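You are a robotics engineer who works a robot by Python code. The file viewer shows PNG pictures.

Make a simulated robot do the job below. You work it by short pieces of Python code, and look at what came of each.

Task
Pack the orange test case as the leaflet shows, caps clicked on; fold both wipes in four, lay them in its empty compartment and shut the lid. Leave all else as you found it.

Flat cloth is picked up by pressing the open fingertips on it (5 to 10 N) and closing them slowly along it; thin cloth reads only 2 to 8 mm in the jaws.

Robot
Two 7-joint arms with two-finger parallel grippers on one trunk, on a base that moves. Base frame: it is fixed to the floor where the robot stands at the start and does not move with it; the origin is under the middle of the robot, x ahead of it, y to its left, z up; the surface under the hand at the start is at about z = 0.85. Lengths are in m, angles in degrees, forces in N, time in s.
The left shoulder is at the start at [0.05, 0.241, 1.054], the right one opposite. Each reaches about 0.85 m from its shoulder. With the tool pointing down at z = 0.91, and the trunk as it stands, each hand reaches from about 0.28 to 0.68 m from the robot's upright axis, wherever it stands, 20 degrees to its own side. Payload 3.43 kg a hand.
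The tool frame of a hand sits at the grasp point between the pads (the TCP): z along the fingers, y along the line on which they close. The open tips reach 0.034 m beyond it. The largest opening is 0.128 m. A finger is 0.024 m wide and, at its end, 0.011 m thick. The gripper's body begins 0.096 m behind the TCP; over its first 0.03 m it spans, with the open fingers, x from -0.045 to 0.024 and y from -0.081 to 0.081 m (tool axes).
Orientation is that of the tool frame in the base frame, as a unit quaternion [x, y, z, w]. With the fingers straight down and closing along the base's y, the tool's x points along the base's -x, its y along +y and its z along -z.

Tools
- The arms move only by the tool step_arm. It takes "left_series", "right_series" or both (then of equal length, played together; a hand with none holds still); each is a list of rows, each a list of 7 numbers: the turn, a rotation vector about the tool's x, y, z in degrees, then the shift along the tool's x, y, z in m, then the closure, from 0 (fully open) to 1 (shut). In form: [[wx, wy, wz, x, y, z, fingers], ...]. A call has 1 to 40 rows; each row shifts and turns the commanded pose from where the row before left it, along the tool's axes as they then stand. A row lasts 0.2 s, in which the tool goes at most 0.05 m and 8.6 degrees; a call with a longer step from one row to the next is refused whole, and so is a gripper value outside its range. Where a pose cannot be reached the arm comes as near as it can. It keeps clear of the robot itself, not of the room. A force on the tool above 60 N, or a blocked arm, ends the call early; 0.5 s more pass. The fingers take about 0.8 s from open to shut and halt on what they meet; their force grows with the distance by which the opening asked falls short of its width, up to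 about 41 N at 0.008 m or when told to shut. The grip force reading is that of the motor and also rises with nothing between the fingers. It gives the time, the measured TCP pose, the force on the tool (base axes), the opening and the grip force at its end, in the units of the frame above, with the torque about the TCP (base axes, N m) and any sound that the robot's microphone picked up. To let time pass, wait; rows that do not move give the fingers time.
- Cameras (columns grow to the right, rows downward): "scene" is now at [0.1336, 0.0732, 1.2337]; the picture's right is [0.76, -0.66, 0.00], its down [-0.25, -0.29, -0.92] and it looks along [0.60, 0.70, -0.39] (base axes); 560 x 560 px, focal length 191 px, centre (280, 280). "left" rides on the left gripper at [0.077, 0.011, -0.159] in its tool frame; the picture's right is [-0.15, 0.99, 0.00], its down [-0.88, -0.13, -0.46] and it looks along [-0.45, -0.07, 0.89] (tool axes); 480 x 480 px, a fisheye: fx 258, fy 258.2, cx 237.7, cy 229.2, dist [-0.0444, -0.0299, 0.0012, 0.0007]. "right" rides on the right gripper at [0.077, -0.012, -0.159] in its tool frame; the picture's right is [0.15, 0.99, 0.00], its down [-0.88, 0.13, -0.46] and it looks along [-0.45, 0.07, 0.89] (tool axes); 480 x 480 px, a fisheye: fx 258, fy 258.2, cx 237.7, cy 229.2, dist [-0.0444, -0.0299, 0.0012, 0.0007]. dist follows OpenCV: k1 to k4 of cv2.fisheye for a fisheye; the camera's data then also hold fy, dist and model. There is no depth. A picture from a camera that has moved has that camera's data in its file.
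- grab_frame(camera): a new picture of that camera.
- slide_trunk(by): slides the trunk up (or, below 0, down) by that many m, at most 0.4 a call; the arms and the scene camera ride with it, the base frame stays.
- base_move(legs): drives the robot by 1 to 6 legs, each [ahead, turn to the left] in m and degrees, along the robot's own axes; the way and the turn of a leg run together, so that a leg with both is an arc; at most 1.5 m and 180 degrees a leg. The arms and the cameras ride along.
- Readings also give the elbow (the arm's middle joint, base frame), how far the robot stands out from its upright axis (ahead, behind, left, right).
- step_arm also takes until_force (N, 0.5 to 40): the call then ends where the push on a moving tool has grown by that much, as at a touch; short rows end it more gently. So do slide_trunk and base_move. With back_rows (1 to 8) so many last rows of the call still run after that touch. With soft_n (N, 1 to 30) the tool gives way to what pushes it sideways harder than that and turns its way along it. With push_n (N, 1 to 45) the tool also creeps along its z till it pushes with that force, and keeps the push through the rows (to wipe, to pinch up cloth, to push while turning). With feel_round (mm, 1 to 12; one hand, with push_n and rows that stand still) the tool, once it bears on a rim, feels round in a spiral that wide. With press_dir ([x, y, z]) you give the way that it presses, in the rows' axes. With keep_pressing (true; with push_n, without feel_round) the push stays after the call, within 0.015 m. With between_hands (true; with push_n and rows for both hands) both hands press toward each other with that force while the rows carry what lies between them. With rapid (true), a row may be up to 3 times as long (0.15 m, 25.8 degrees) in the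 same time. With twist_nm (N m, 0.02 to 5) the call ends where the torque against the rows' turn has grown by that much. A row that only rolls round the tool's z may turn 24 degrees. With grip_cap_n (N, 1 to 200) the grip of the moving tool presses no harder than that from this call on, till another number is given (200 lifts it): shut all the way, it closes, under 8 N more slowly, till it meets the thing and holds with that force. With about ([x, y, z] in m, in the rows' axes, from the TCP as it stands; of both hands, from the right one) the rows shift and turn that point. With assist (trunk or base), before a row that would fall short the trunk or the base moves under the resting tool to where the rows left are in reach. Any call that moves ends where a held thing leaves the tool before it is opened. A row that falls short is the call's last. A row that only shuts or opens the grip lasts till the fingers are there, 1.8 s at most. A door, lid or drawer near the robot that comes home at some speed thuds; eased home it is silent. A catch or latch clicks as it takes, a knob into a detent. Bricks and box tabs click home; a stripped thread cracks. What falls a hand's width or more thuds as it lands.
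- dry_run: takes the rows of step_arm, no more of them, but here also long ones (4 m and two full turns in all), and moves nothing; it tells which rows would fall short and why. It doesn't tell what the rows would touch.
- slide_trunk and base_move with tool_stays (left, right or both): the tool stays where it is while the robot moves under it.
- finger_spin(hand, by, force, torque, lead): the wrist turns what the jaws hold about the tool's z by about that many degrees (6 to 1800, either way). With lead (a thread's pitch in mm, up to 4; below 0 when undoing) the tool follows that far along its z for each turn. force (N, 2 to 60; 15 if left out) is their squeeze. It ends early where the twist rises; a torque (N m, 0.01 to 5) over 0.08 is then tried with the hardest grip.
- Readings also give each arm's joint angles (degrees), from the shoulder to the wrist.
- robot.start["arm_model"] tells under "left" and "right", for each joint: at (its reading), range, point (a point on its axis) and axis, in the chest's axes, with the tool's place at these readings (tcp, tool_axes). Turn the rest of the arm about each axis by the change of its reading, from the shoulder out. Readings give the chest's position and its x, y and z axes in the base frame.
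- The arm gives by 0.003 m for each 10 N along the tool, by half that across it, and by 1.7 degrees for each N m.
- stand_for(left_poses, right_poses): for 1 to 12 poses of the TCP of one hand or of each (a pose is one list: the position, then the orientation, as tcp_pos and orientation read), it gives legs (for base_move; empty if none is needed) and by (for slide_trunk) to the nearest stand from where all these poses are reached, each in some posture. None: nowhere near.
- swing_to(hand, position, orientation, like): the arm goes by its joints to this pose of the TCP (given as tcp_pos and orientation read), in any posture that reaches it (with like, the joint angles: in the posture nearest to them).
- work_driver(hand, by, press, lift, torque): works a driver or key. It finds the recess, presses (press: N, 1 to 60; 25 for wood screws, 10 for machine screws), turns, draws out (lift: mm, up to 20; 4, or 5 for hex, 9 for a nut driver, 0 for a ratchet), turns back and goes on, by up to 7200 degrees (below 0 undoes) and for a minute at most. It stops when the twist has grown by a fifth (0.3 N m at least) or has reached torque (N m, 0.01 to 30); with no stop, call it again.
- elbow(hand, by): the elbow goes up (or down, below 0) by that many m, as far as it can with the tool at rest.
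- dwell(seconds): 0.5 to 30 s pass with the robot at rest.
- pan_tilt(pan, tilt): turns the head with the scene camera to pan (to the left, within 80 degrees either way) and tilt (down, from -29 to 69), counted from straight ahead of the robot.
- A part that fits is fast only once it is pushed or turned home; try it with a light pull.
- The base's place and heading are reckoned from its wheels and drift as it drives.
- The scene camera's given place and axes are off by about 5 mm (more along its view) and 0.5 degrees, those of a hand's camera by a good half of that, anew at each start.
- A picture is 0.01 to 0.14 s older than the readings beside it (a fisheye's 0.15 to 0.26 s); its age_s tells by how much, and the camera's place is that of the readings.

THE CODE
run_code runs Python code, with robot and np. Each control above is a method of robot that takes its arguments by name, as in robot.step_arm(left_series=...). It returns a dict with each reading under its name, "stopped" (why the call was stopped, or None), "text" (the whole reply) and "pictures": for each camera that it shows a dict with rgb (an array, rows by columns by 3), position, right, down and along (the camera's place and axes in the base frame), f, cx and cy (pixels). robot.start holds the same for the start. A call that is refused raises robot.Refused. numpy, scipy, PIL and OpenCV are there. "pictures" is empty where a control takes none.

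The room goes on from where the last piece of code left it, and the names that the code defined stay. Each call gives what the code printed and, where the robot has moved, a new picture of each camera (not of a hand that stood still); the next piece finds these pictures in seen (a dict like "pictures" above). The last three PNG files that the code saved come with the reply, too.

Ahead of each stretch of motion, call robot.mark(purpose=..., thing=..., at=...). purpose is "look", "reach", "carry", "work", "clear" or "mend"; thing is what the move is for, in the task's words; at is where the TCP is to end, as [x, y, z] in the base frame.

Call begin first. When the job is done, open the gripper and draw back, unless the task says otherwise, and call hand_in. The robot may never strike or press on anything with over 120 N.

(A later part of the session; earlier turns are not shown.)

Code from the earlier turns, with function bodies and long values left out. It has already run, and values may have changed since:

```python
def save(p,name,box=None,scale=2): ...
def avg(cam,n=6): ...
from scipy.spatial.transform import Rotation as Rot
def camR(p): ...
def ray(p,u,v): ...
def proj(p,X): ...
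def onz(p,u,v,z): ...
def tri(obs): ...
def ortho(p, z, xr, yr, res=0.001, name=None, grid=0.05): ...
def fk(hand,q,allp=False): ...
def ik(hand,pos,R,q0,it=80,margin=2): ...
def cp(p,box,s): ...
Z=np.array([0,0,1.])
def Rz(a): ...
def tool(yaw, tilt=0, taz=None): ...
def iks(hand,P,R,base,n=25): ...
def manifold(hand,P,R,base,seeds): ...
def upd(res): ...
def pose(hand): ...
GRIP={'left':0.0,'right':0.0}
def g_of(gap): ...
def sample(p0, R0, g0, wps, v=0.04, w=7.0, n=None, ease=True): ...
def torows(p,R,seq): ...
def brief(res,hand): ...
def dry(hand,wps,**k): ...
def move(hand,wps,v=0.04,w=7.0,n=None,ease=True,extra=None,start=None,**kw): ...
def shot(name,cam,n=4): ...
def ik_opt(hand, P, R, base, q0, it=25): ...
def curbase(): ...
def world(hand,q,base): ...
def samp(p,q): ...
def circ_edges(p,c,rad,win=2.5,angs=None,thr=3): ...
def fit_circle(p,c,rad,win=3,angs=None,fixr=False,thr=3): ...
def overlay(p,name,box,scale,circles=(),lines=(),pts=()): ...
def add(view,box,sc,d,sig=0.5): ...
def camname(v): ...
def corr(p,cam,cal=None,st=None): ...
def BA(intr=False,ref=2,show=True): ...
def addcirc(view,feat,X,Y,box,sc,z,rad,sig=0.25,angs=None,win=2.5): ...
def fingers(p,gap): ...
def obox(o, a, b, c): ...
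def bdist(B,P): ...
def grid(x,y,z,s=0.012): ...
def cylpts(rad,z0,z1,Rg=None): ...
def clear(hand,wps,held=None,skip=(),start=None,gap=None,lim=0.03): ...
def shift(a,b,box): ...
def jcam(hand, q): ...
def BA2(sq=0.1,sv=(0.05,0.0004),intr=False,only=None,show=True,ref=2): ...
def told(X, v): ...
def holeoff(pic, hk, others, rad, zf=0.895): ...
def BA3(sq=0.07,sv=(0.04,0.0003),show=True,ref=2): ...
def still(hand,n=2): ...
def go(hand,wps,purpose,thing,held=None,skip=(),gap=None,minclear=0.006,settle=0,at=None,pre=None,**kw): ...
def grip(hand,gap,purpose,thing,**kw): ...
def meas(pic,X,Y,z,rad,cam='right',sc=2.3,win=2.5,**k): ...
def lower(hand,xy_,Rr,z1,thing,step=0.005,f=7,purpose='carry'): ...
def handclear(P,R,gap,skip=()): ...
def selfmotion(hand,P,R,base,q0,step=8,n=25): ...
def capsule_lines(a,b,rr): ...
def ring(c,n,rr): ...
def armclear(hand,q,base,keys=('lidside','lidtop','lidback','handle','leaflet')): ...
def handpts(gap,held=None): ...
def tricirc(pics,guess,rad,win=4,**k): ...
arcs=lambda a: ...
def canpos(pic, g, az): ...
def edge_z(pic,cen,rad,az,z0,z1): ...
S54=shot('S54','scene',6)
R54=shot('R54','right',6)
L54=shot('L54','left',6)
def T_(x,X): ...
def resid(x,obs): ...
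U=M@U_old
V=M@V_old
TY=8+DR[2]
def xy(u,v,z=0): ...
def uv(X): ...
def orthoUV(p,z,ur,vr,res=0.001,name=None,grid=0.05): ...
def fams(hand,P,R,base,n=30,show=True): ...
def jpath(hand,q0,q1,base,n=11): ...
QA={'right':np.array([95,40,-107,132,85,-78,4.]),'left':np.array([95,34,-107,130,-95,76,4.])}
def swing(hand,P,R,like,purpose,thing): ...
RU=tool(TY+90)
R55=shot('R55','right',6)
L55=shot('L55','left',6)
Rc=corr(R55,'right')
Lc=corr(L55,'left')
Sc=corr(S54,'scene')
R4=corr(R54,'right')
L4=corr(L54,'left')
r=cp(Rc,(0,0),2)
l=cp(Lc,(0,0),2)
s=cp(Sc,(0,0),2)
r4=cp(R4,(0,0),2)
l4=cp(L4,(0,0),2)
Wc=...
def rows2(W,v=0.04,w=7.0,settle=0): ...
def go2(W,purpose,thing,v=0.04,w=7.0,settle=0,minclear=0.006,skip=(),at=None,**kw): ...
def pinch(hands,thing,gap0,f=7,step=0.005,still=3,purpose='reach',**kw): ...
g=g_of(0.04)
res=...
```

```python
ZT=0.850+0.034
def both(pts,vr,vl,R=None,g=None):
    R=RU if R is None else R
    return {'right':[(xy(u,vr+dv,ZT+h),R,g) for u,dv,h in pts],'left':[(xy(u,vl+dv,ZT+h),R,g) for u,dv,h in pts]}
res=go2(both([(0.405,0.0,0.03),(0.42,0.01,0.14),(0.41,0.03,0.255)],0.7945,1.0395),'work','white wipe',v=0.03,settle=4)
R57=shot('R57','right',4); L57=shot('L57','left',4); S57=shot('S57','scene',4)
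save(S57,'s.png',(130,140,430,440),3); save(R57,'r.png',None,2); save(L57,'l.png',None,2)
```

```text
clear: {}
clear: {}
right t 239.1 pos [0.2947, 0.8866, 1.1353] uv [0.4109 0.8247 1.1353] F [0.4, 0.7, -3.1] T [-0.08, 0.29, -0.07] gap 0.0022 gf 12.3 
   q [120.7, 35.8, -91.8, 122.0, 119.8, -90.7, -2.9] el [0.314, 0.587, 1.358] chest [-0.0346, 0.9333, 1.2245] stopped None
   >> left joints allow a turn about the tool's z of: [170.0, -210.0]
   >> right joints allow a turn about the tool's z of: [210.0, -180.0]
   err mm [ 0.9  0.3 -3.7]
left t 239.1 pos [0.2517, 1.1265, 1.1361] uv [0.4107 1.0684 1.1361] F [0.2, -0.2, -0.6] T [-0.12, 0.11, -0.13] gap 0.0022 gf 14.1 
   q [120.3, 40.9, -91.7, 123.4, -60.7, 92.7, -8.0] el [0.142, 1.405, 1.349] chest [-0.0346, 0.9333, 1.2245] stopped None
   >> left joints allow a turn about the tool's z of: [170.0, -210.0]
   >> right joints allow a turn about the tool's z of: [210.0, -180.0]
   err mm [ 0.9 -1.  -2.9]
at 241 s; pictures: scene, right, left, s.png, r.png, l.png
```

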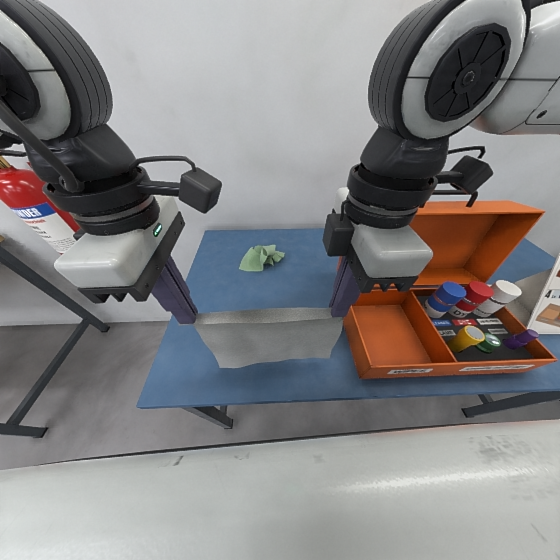

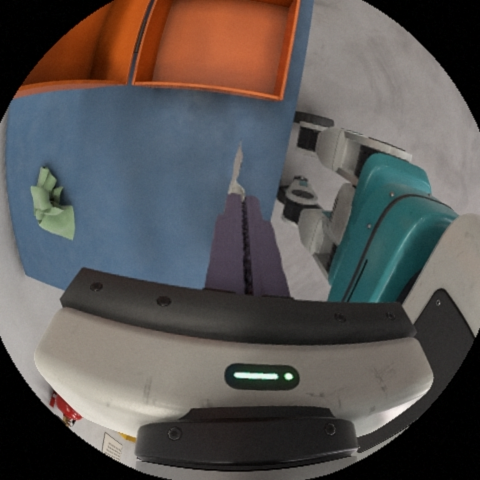

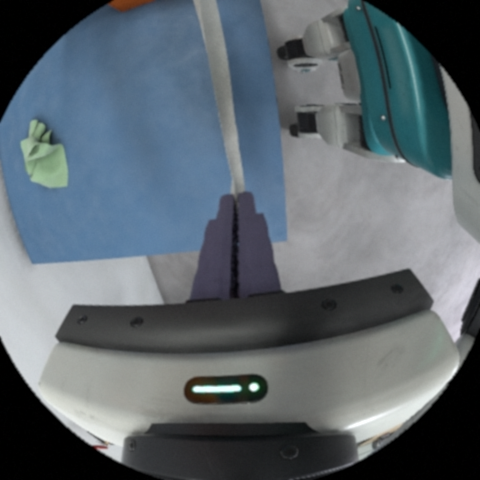

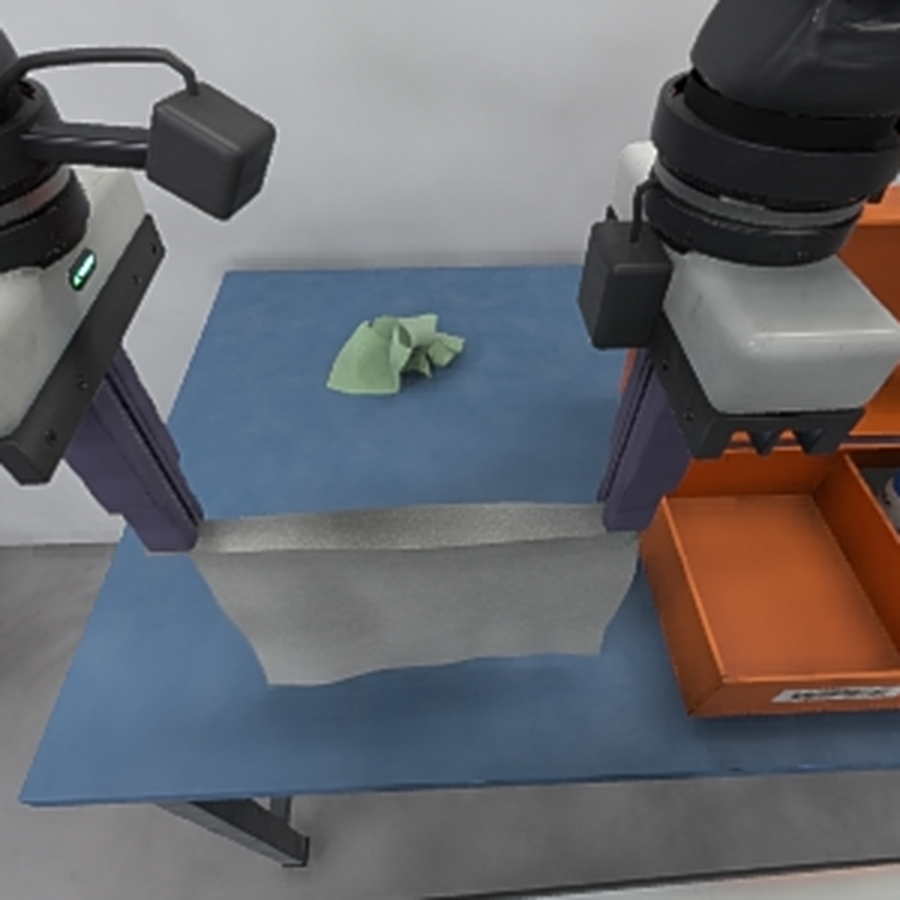

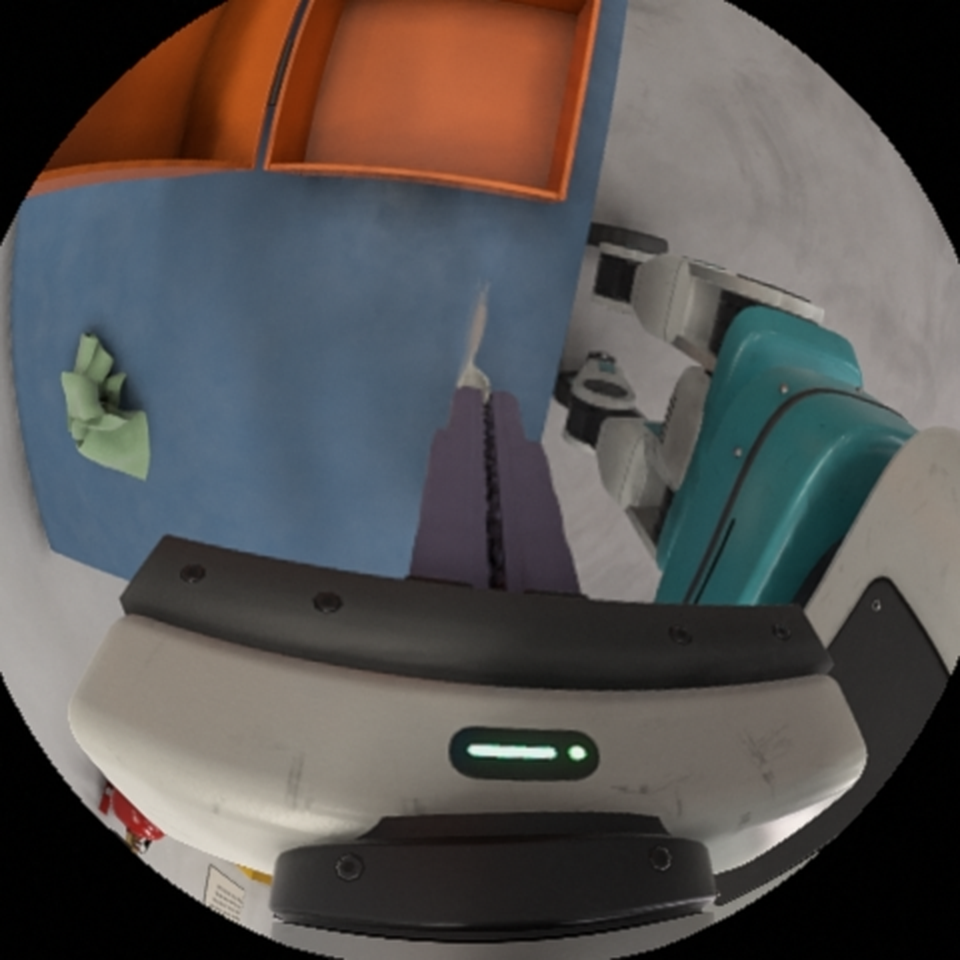

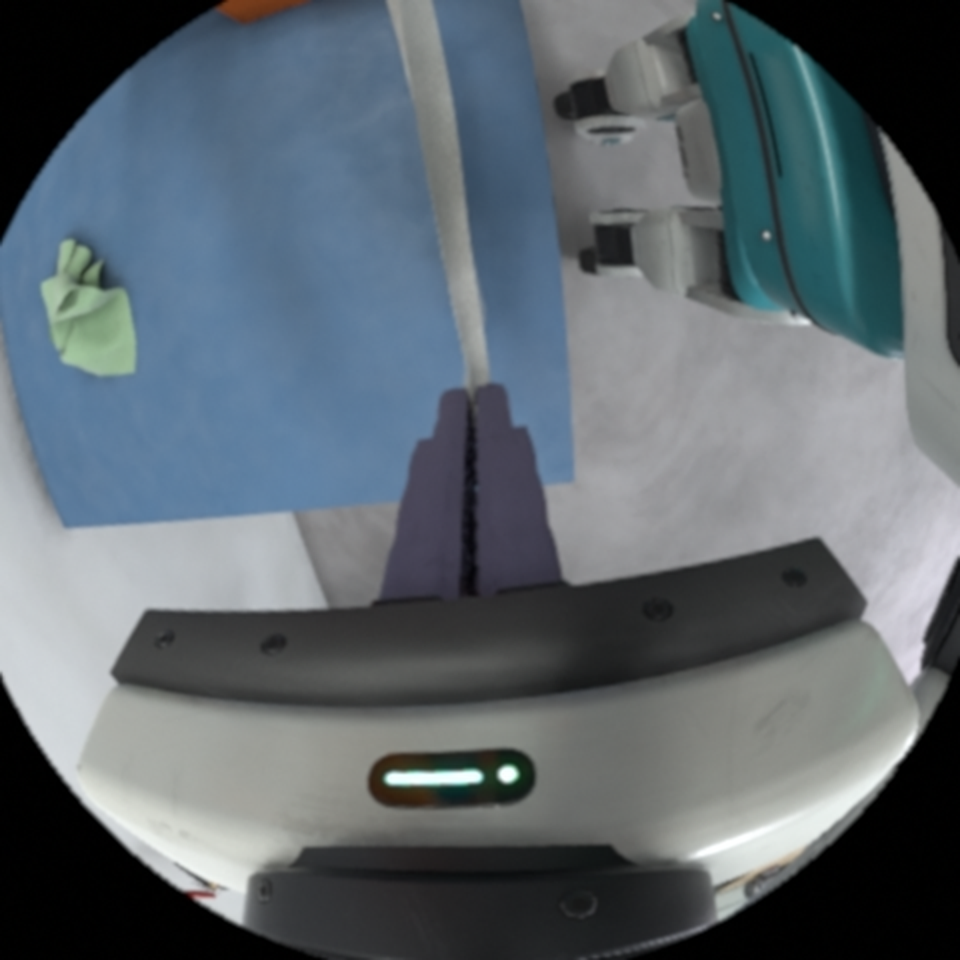

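```python
def onu(p,a,b,u):
    d=ray(p,a,b); o=np.asarray(p['position']); t=(u-uv(o)[0])/(d@U); return o+d*t
def onv(p,a,b,v):
    d=ray(p,a,b); o=np.asarray(p['position']); t=(v-uv(o)[1])/(d@V); return o+d*t
S57=shot('S57','scene',4); R57=shot('R57','right',4)
Sc=corr(S57,'scene'); s=cp(Sc,(130,140),3)
for px in ((270,684),(599,654),(430,665),(195,552),(640,535)): print(px,uv(onu(*s(*px),0.411)).round(3))
print(tri([s(599,654),cp(corr(R57,'right'),(0,0),2)(486,285)]))
print(uv(tri([s(599,654),cp(corr(R57,'right'),(0,0),2)(486,285)])[0]))
save(S57,'s.png',(130,140,430,440),3)
save(R57,'r.png',(180,110,300,230),8)
```

```text
(270, 684) [0.411 1.075 0.856]
(599, 654) [0.411 0.794 0.883]
(430, 665) [0.411 0.937 0.88 ]
(195, 552) [0.411 1.066 1.08 ]
(640, 535) [0.411 0.807 1.074]
(array([0.29715056, 0.85982689, 0.89213412]), [[-0.5, -0.4], [0.7, -0.5]])
[0.40865375 0.79788101 0.89213412]
at 241 s; pictures: s.png, r.png
```

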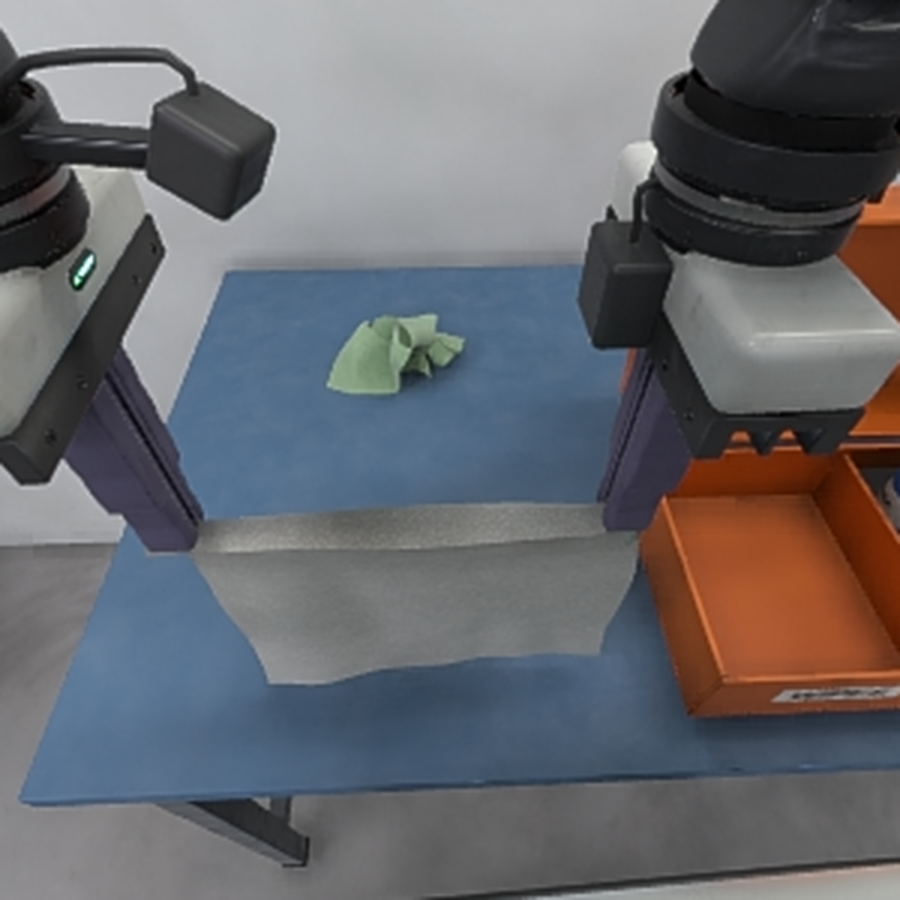

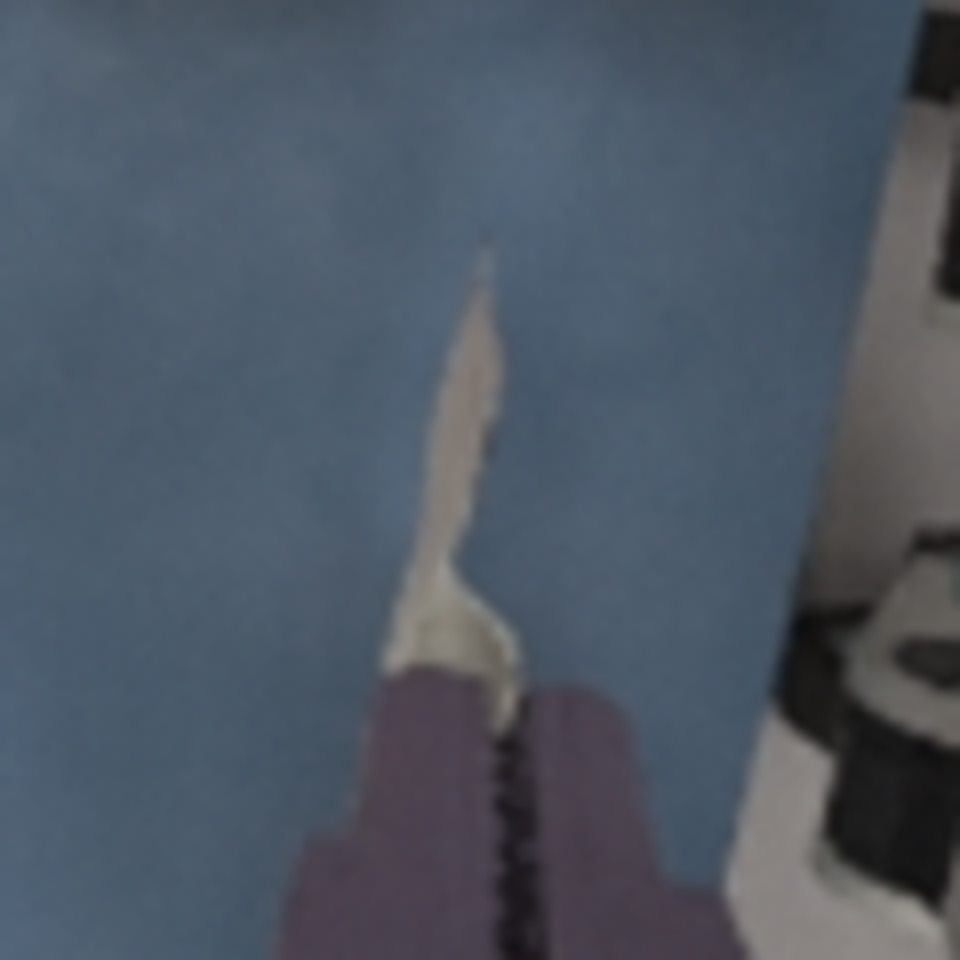

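```python
S57=shot('S57','scene',10)
save(S57,'s.png',(305,280,365,340),14); save(S57,'s2.png',(165,285,225,345),14)
R57=shot('R57','right',10); save(R57,'r.png',(205,165,275,235),13)
```

```text
at 241 s; pictures: s.png, s2.png, r.png
```

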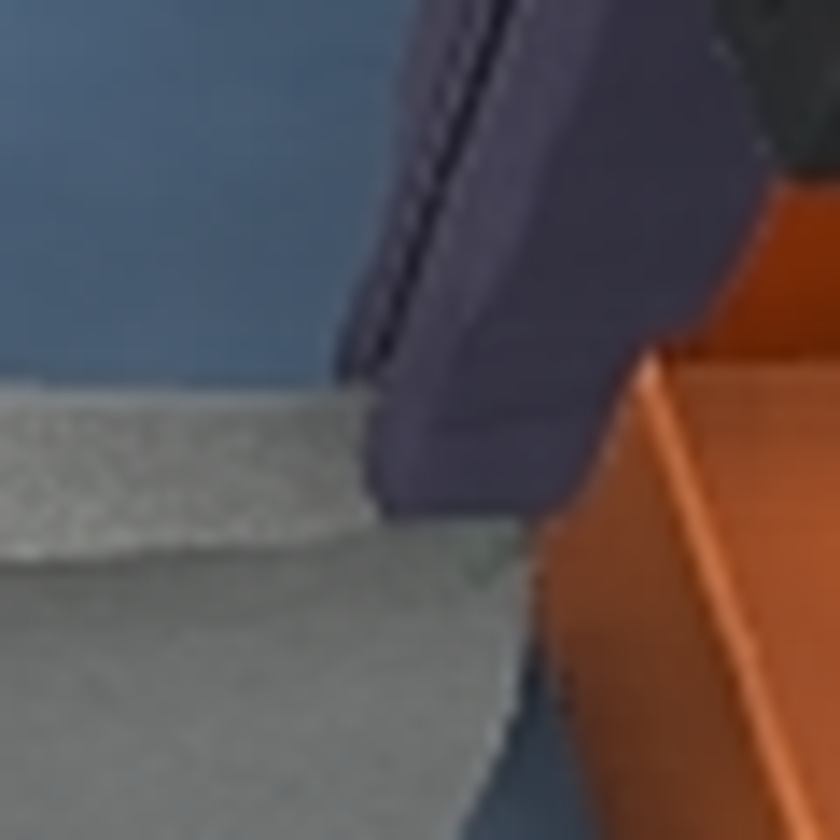

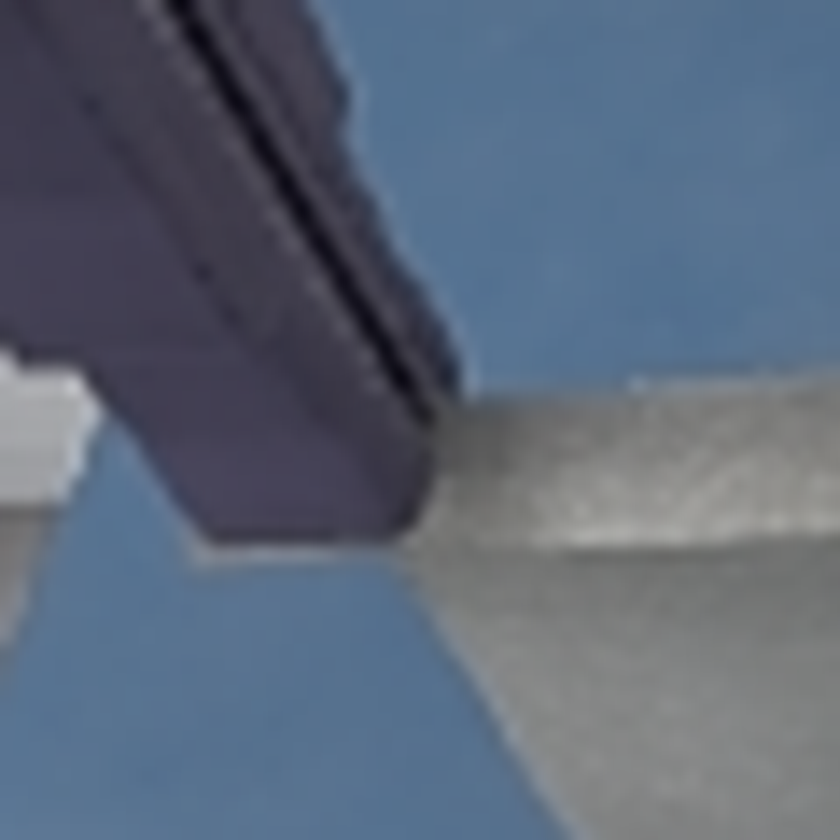

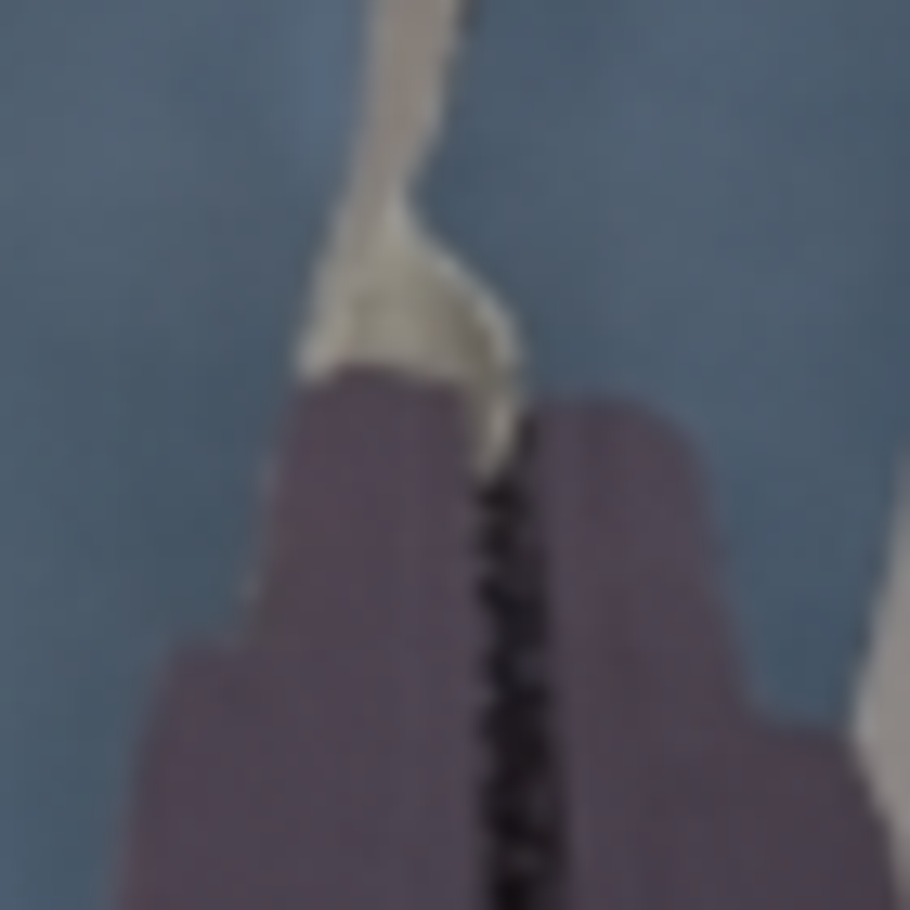

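```python
res=go2(both([(0.415,0.04,0.215),(0.455,0.04,0.185),(0.515,0.04,0.125),(0.565,0.04,0.07)],0.7945,1.0395),'work','white wipe',v=0.022,settle=4)
R58=shot('R58','right',4); L58=shot('L58','left',4); S58=shot('S58','scene',4)
save(S58,'s.png',(160,220,380,420),4.5); save(R58,'r.png',None,2); save(L58,'l.png',None,2)
```

```text
clear: {'lidsideL': (0.02, 'cam', [0.565, 0.835, 0.954]), 'lidtop': (0.03, 'cam', [0.565, 0.835, 0.954])}
clear: {}
right t 244.3 pos [0.4447, 0.9236, 0.9534] uv [0.5651 0.8348 0.9534] F [1.2, 0.9, -1.9] T [0.2, 0.4, -0.07] gap 0.0022 gf 11.6 
   q [98.3, 26.1, -107.2, 94.5, 96.6, -76.2, -22.5] el [0.363, 0.644, 1.26] chest [-0.0346, 0.9334, 1.224] stopped None
   >> left joints allow a turn about the tool's z of: [140.0, -200.0]
   >> right joints allow a turn about the tool's z of: [210.0, -150.0]
   err mm [ 0.   0.3 -0.6]
left t 244.3 pos [0.4013, 1.1652, 0.9536] uv [0.5647 1.0803 0.9536] F [0.9, -1.7, -0.3] T [-0.16, 0.11, -0.09] gap 0.0022 gf 13.4 
   q [96.9, 33.2, -105.4, 96.8, -85.4, 77.9, -28.6] el [0.203, 1.382, 1.251] chest [-0.0346, 0.9334, 1.224] stopped None
   >> left joints allow a turn about the tool's z of: [140.0, -200.0]
   >> right joints allow a turn about the tool's z of: [210.0, -150.0]
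   err mm [-0.4  0.7 -0.4]
at 244 s; pictures: scene, right, left, s.png, r.png, l.png
```

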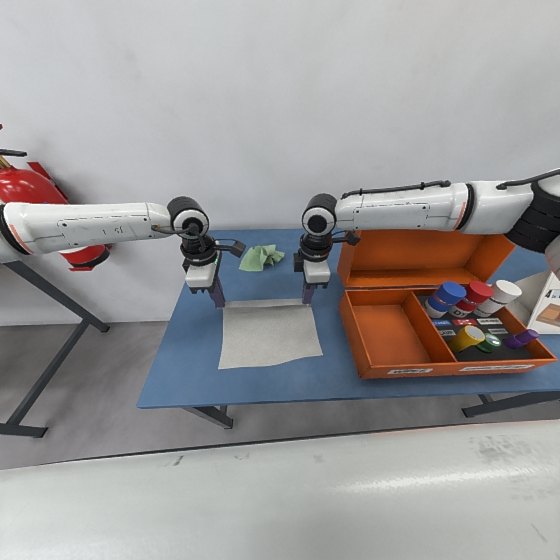

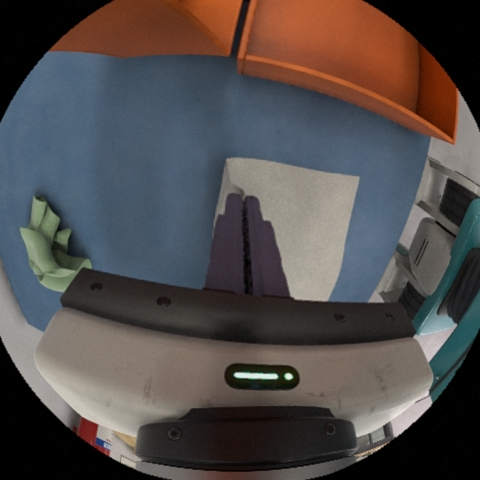

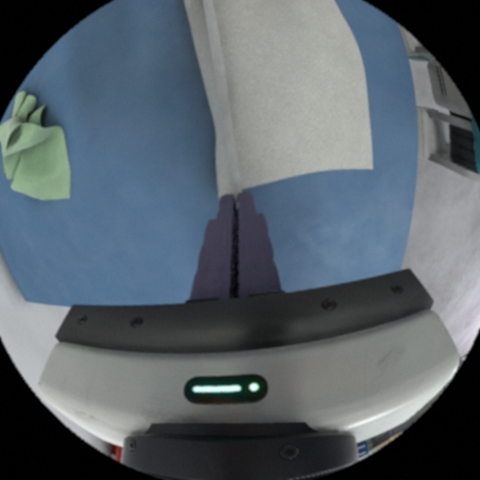

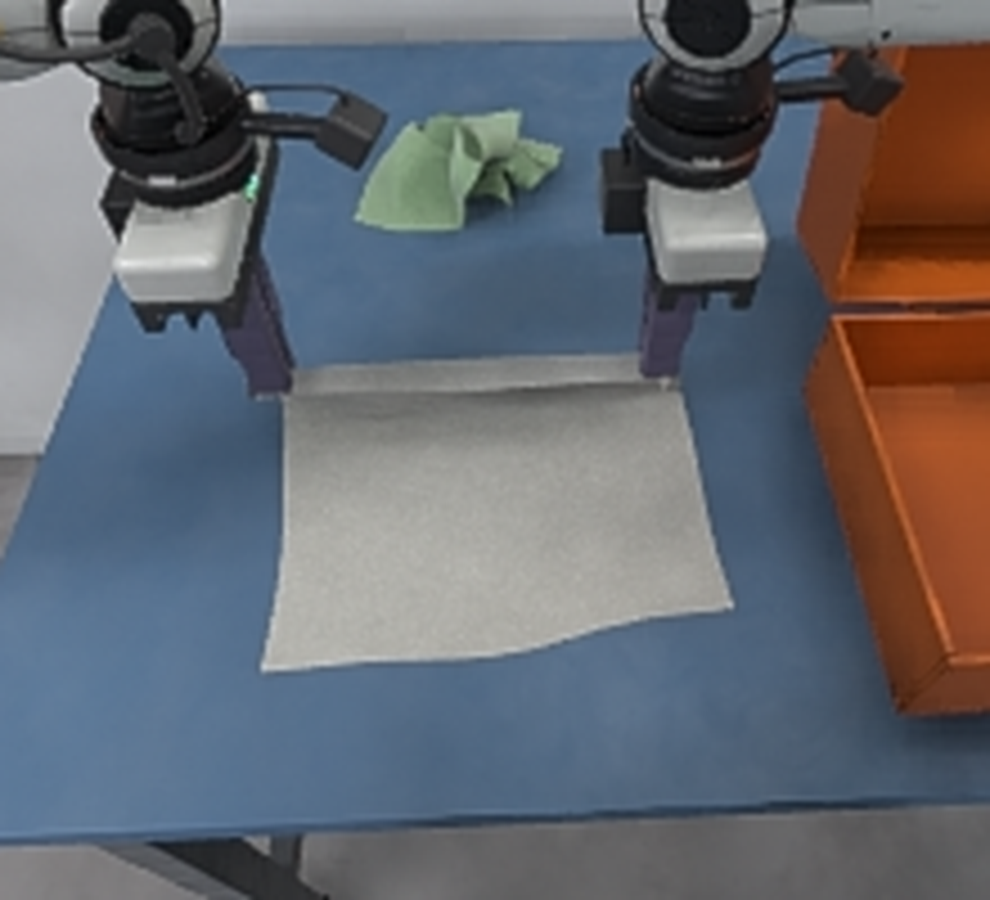

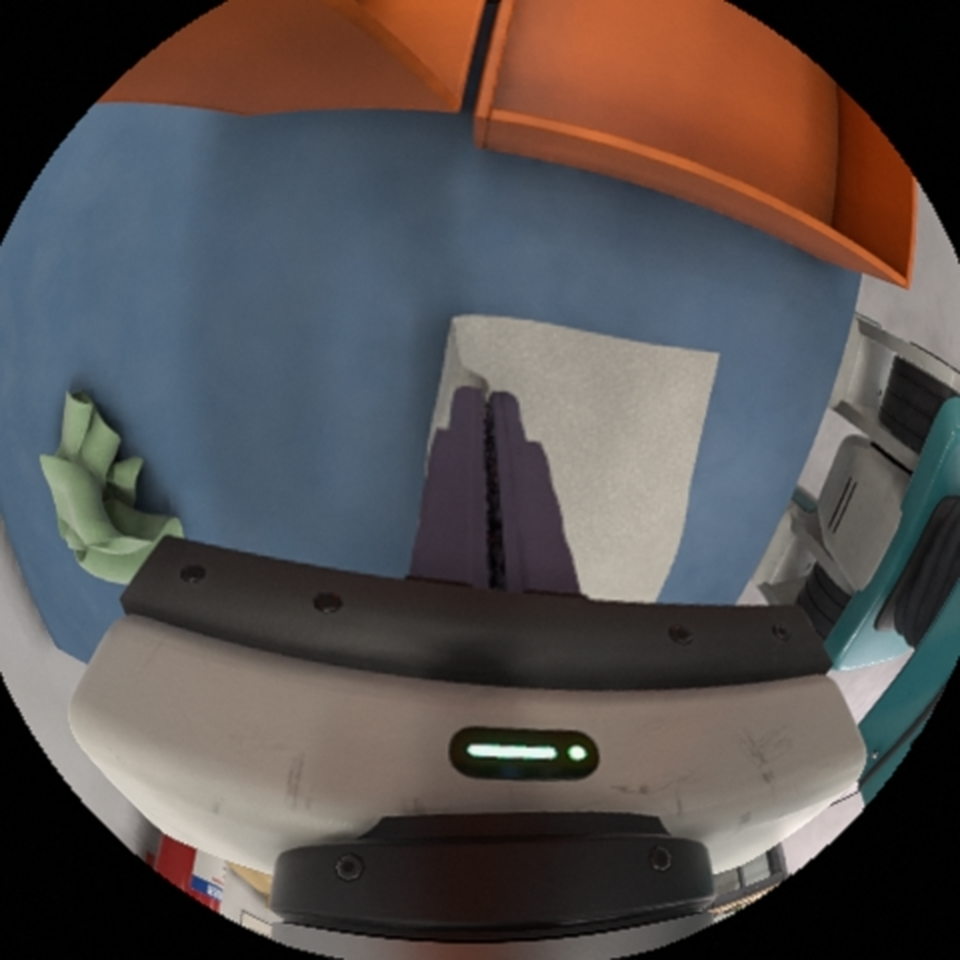

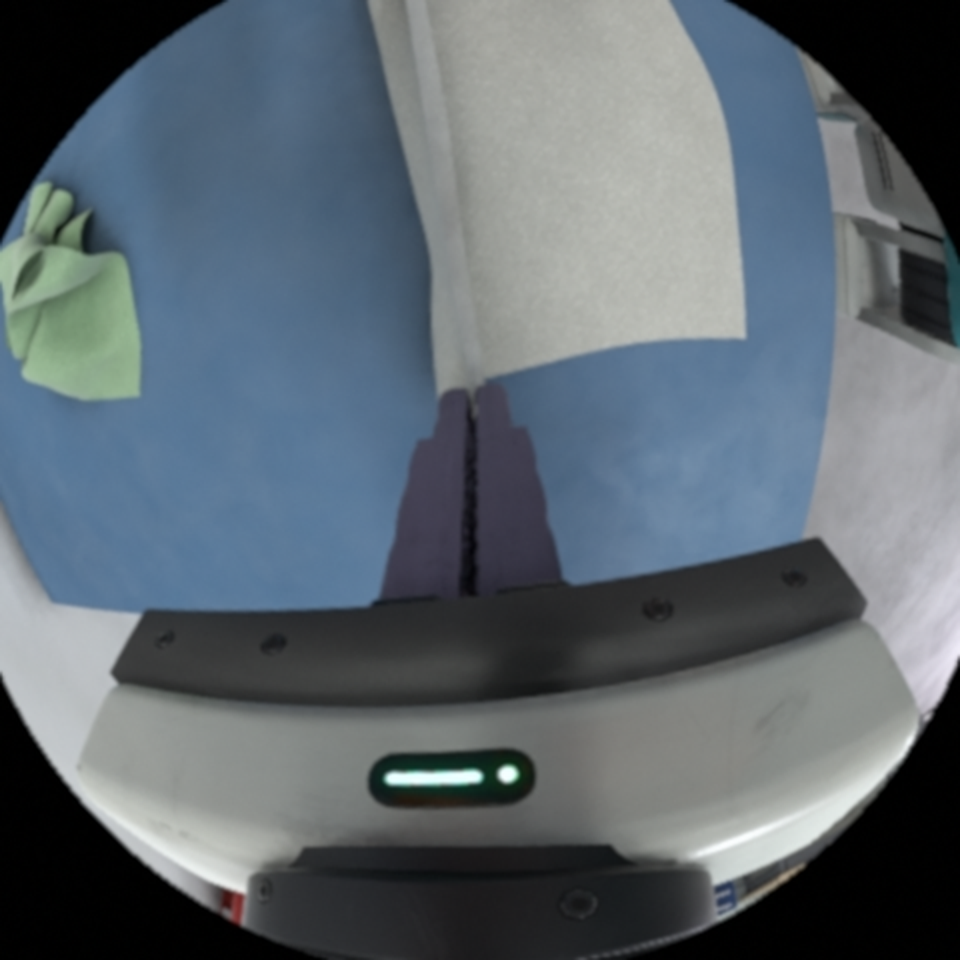

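```python
Rc=corr(R58,'right'); Lc=corr(L58,'left'); Sc=corr(S58,'scene')
r=cp(Rc,(0,0),2); l=cp(Lc,(0,0),2); s=cp(Sc,(160,220),4.5)
for k,o in {'R':[r(719,353),s(733,607)],'L':[l(746,338),s(262,670)]}.items():
    X,e=tri(o); print(k,uv(X).round(4),e,[uv(onz(*a,0.851)).round(4).tolist()[:2] for a in o])
orthoUV(Sc,0.851,(0.36,0.66),(0.76,1.14),0.0004,'o1.png')
orthoUV(Rc,0.851,(0.36,0.66),(0.76,1.14),0.0004,'o2.png')
orthoUV(Lc,0.851,(0.36,0.66),(0.76,1.14),0.0004,'o3.png')
```

```text
R [0.4315 0.8016 0.8501] [[-0.2, 0.2], [0.1, 0.0]] [[0.4319, 0.8012], [0.4313, 0.8022]]
L [0.4096 1.0794 0.8542] [[-0.0, -0.1], [-0.1, -0.0]] [[0.4077, 1.0806], [0.4106, 1.0802]]
at 244 s; pictures: o1.png, o2.png, o3.png
```

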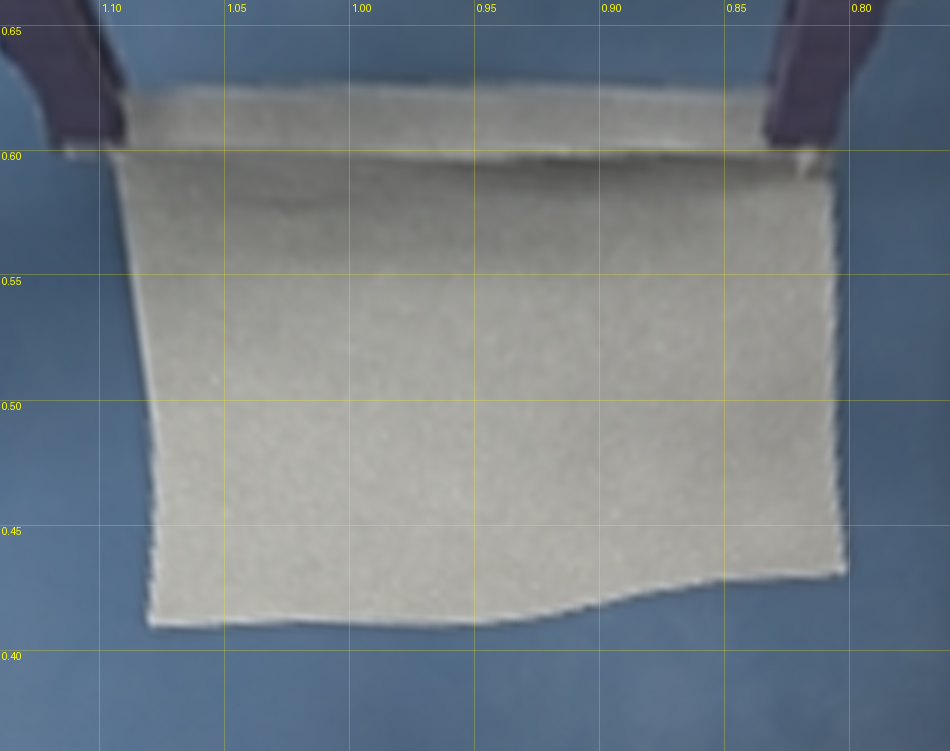

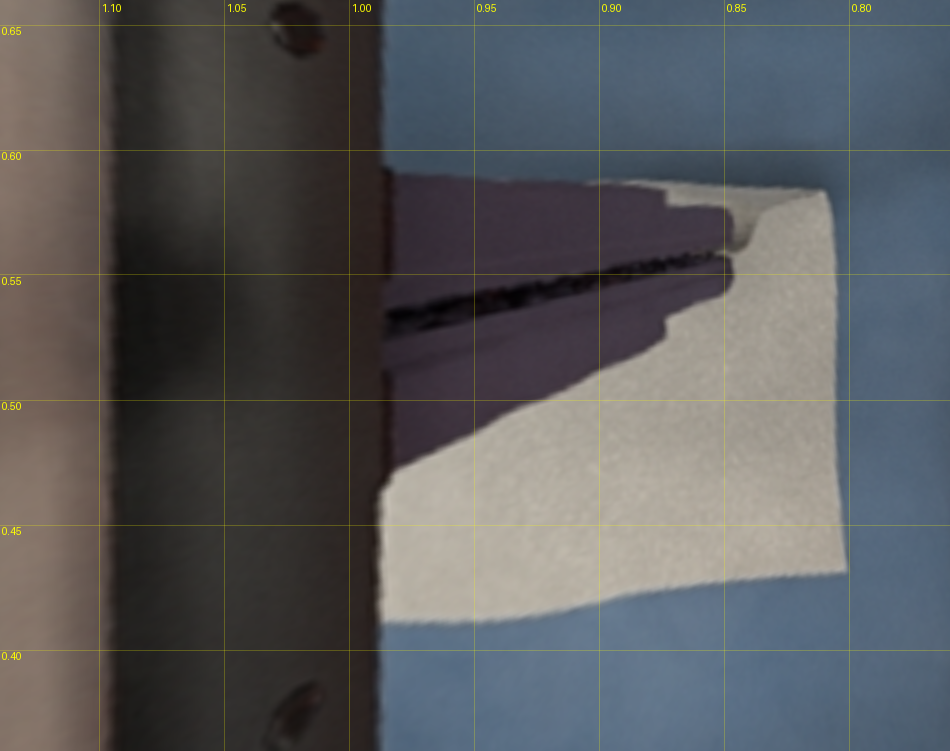

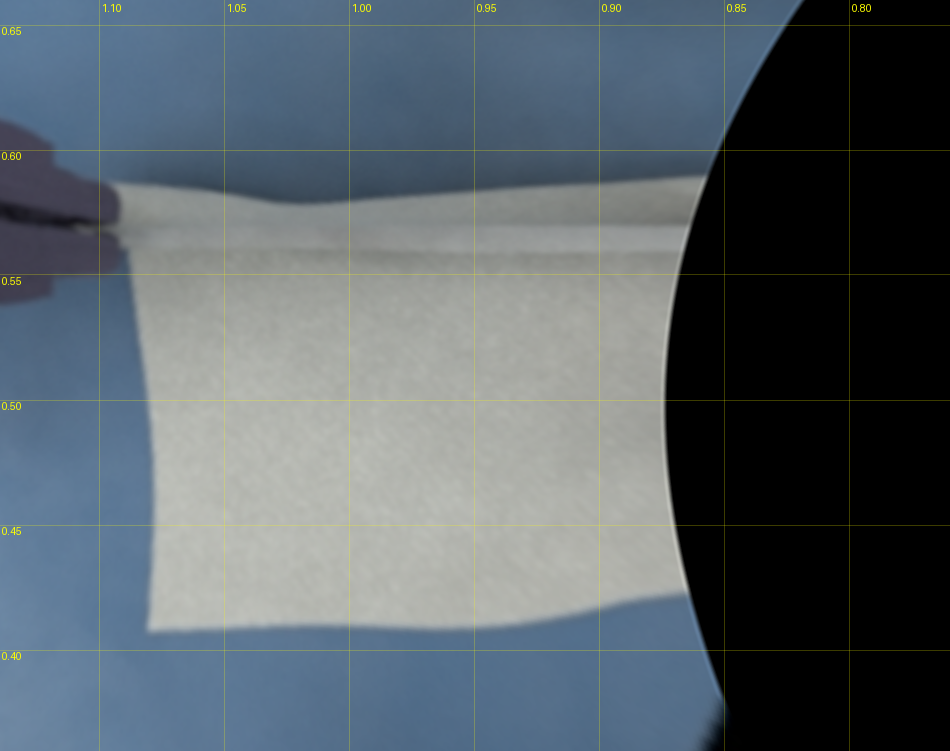

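```python
R4=tool(TY+90+5)
W={'right':[(xy(0.545,0.832,ZT+0.06),tool(TY+92)),(xy(0.515,0.827,ZT+0.04),tool(TY+94)),(xy(0.499,0.825,ZT+0.02),R4),(xy(0.495,0.824,ZT+0.007),R4)],
   'left':[(xy(0.53,1.076,ZT+0.07),tool(TY+92)),(xy(0.49,1.070,ZT+0.048),tool(TY+94)),(xy(0.468,1.067,ZT+0.022),R4),(xy(0.462,1.066,ZT+0.007),R4)]}
res=go2(W,'work','white wipe',v=0.018,settle=2)
if res is not None:
    R59=shot('R59','right',2); L59=shot('L59','left',2); S59=shot('S59','scene',2)
    g=g_of(0.05)
    W={'right':[(xy(0.484,0.823,ZT+0.007),R4,g_of(0.025)),(xy(0.474,0.822,ZT+0.008),R4,g),(xy(0.474,0.822,ZT+0.010),R4,g),(xy(0.474,0.822,ZT+0.09),R4,g)],
       'left':[(xy(0.451,1.065,ZT+0.007),R4,g_of(0.025)),(xy(0.441,1.064,ZT+0.008),R4,g),(xy(0.441,1.064,ZT+0.010),R4,g),(xy(0.441,1.064,ZT+0.09),R4,g)]}
    rows={}
    for h in W:
        w=W[h]; seq=[]
        p0=pose(h)[0]
        for t in (0.25,0.5,0.75,1.0): seq.append((p0+(w[1][0]-p0)*t,R4,g_of(0.05*t)))
        seq+=[(w[2][0],R4,g)]*2+[(w[2][0]+Z*d,R4,g) for d in (0.012,0.035,0.062,0.08,0.08,0.08,0.08)]
        rows[h+'_series']=torows(*pose(h),seq)
    robot.mark(purpose='clear',thing='white wipe',at=W['right'][-1][0].tolist())
    res=upd(robot.step_arm(**rows)); GRIP['left']=GRIP['right']=g; brief(res,'right'); brief(res,'left')
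    R60=shot('R60','right',4); L60=shot('L60','left',4); S60=shot('S60','scene',4)
    save(S59,'s0.png',(180,260,360,400),5); save(S60,'s.png',(180,260,360,400),5); save(L60,'l.png',None,2)
```

```text
clear: {'lidsideL': (0.023, 'cam', [0.56, 0.834, 0.951])}
clear: {}
right t 246.8 pos [0.3777, 0.9002, 0.8914] uv [0.495  0.8235 0.8914] F [0.6, 1.8, 0.8] T [-0.25, 0.45, -0.08] gap 0.0022 gf 12.5 
   q [94.1, 30.6, -113.0, 109.8, 86.2, -68.9, -15.0] el [0.359, 0.619, 1.235] chest [-0.0349, 0.9333, 1.2233] stopped None
   >> left joints allow a turn about the tool's z of: [170.0, -180.0]
   >> right joints allow a turn about the tool's z of: [190.0, -150.0]
   err mm [ 0.1 -0.5  0.4]
left t 246.8 pos [0.3024, 1.1334, 0.8911] uv [0.4618 1.0663 0.8911] F [1.2, -0.3, -0.5] T [-0.24, 0.15, -0.18] gap 0.0022 gf 13.6 
   q [92.3, 36.4, -111.7, 117.7, -98.4, 71.2, -3.6] el [0.192, 1.395, 1.226] chest [-0.0349, 0.9333, 1.2233] stopped None
   >> left joints allow a turn about the tool's z of: [170.0, -180.0]
   >> right joints allow a turn about the tool's z of: [190.0, -150.0]
   err mm [-0.3  0.3  0.1]
right t 249.4 pos [0.3569, 0.8952, 0.9737] uv [0.4737 0.8222 0.9737] F [1.1, 0.9, -1.7] T [-0.2, 0.27, 0.07] gap 0.0504 gf 0.0 
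   q [102.7, 33.7, -107.0, 117.2, 95.0, -76.7, -12.7] el [0.349, 0.603, 1.278] chest [-0.0347, 0.9334, 1.2244] stopped None
   >> left joints allow a turn about the tool's z of: [170.0, -170.0]
   >> right joints allow a turn about the tool's z of: [200.0, -160.0]
left t 249.4 pos [0.2823, 1.1281, 0.9739] uv [0.4411 1.0646 0.9739] F [-0.6, 0.5, -2.5] T [0.01, -0.26, -0.21] gap 0.0497 gf 0.0 
   q [101.8, 38.9, -105.7, 124.7, -86.9, 78.0, -1.9] el [0.179, 1.404, 1.271] chest [-0.0347, 0.9334, 1.2244] stopped None
   >> left joints allow a turn about the tool's z of: [170.0, -170.0]
   >> right joints allow a turn about the tool's z of: [200.0, -160.0]
at 249 s; pictures: scene, right, left, s0.png, s.png, l.png
```

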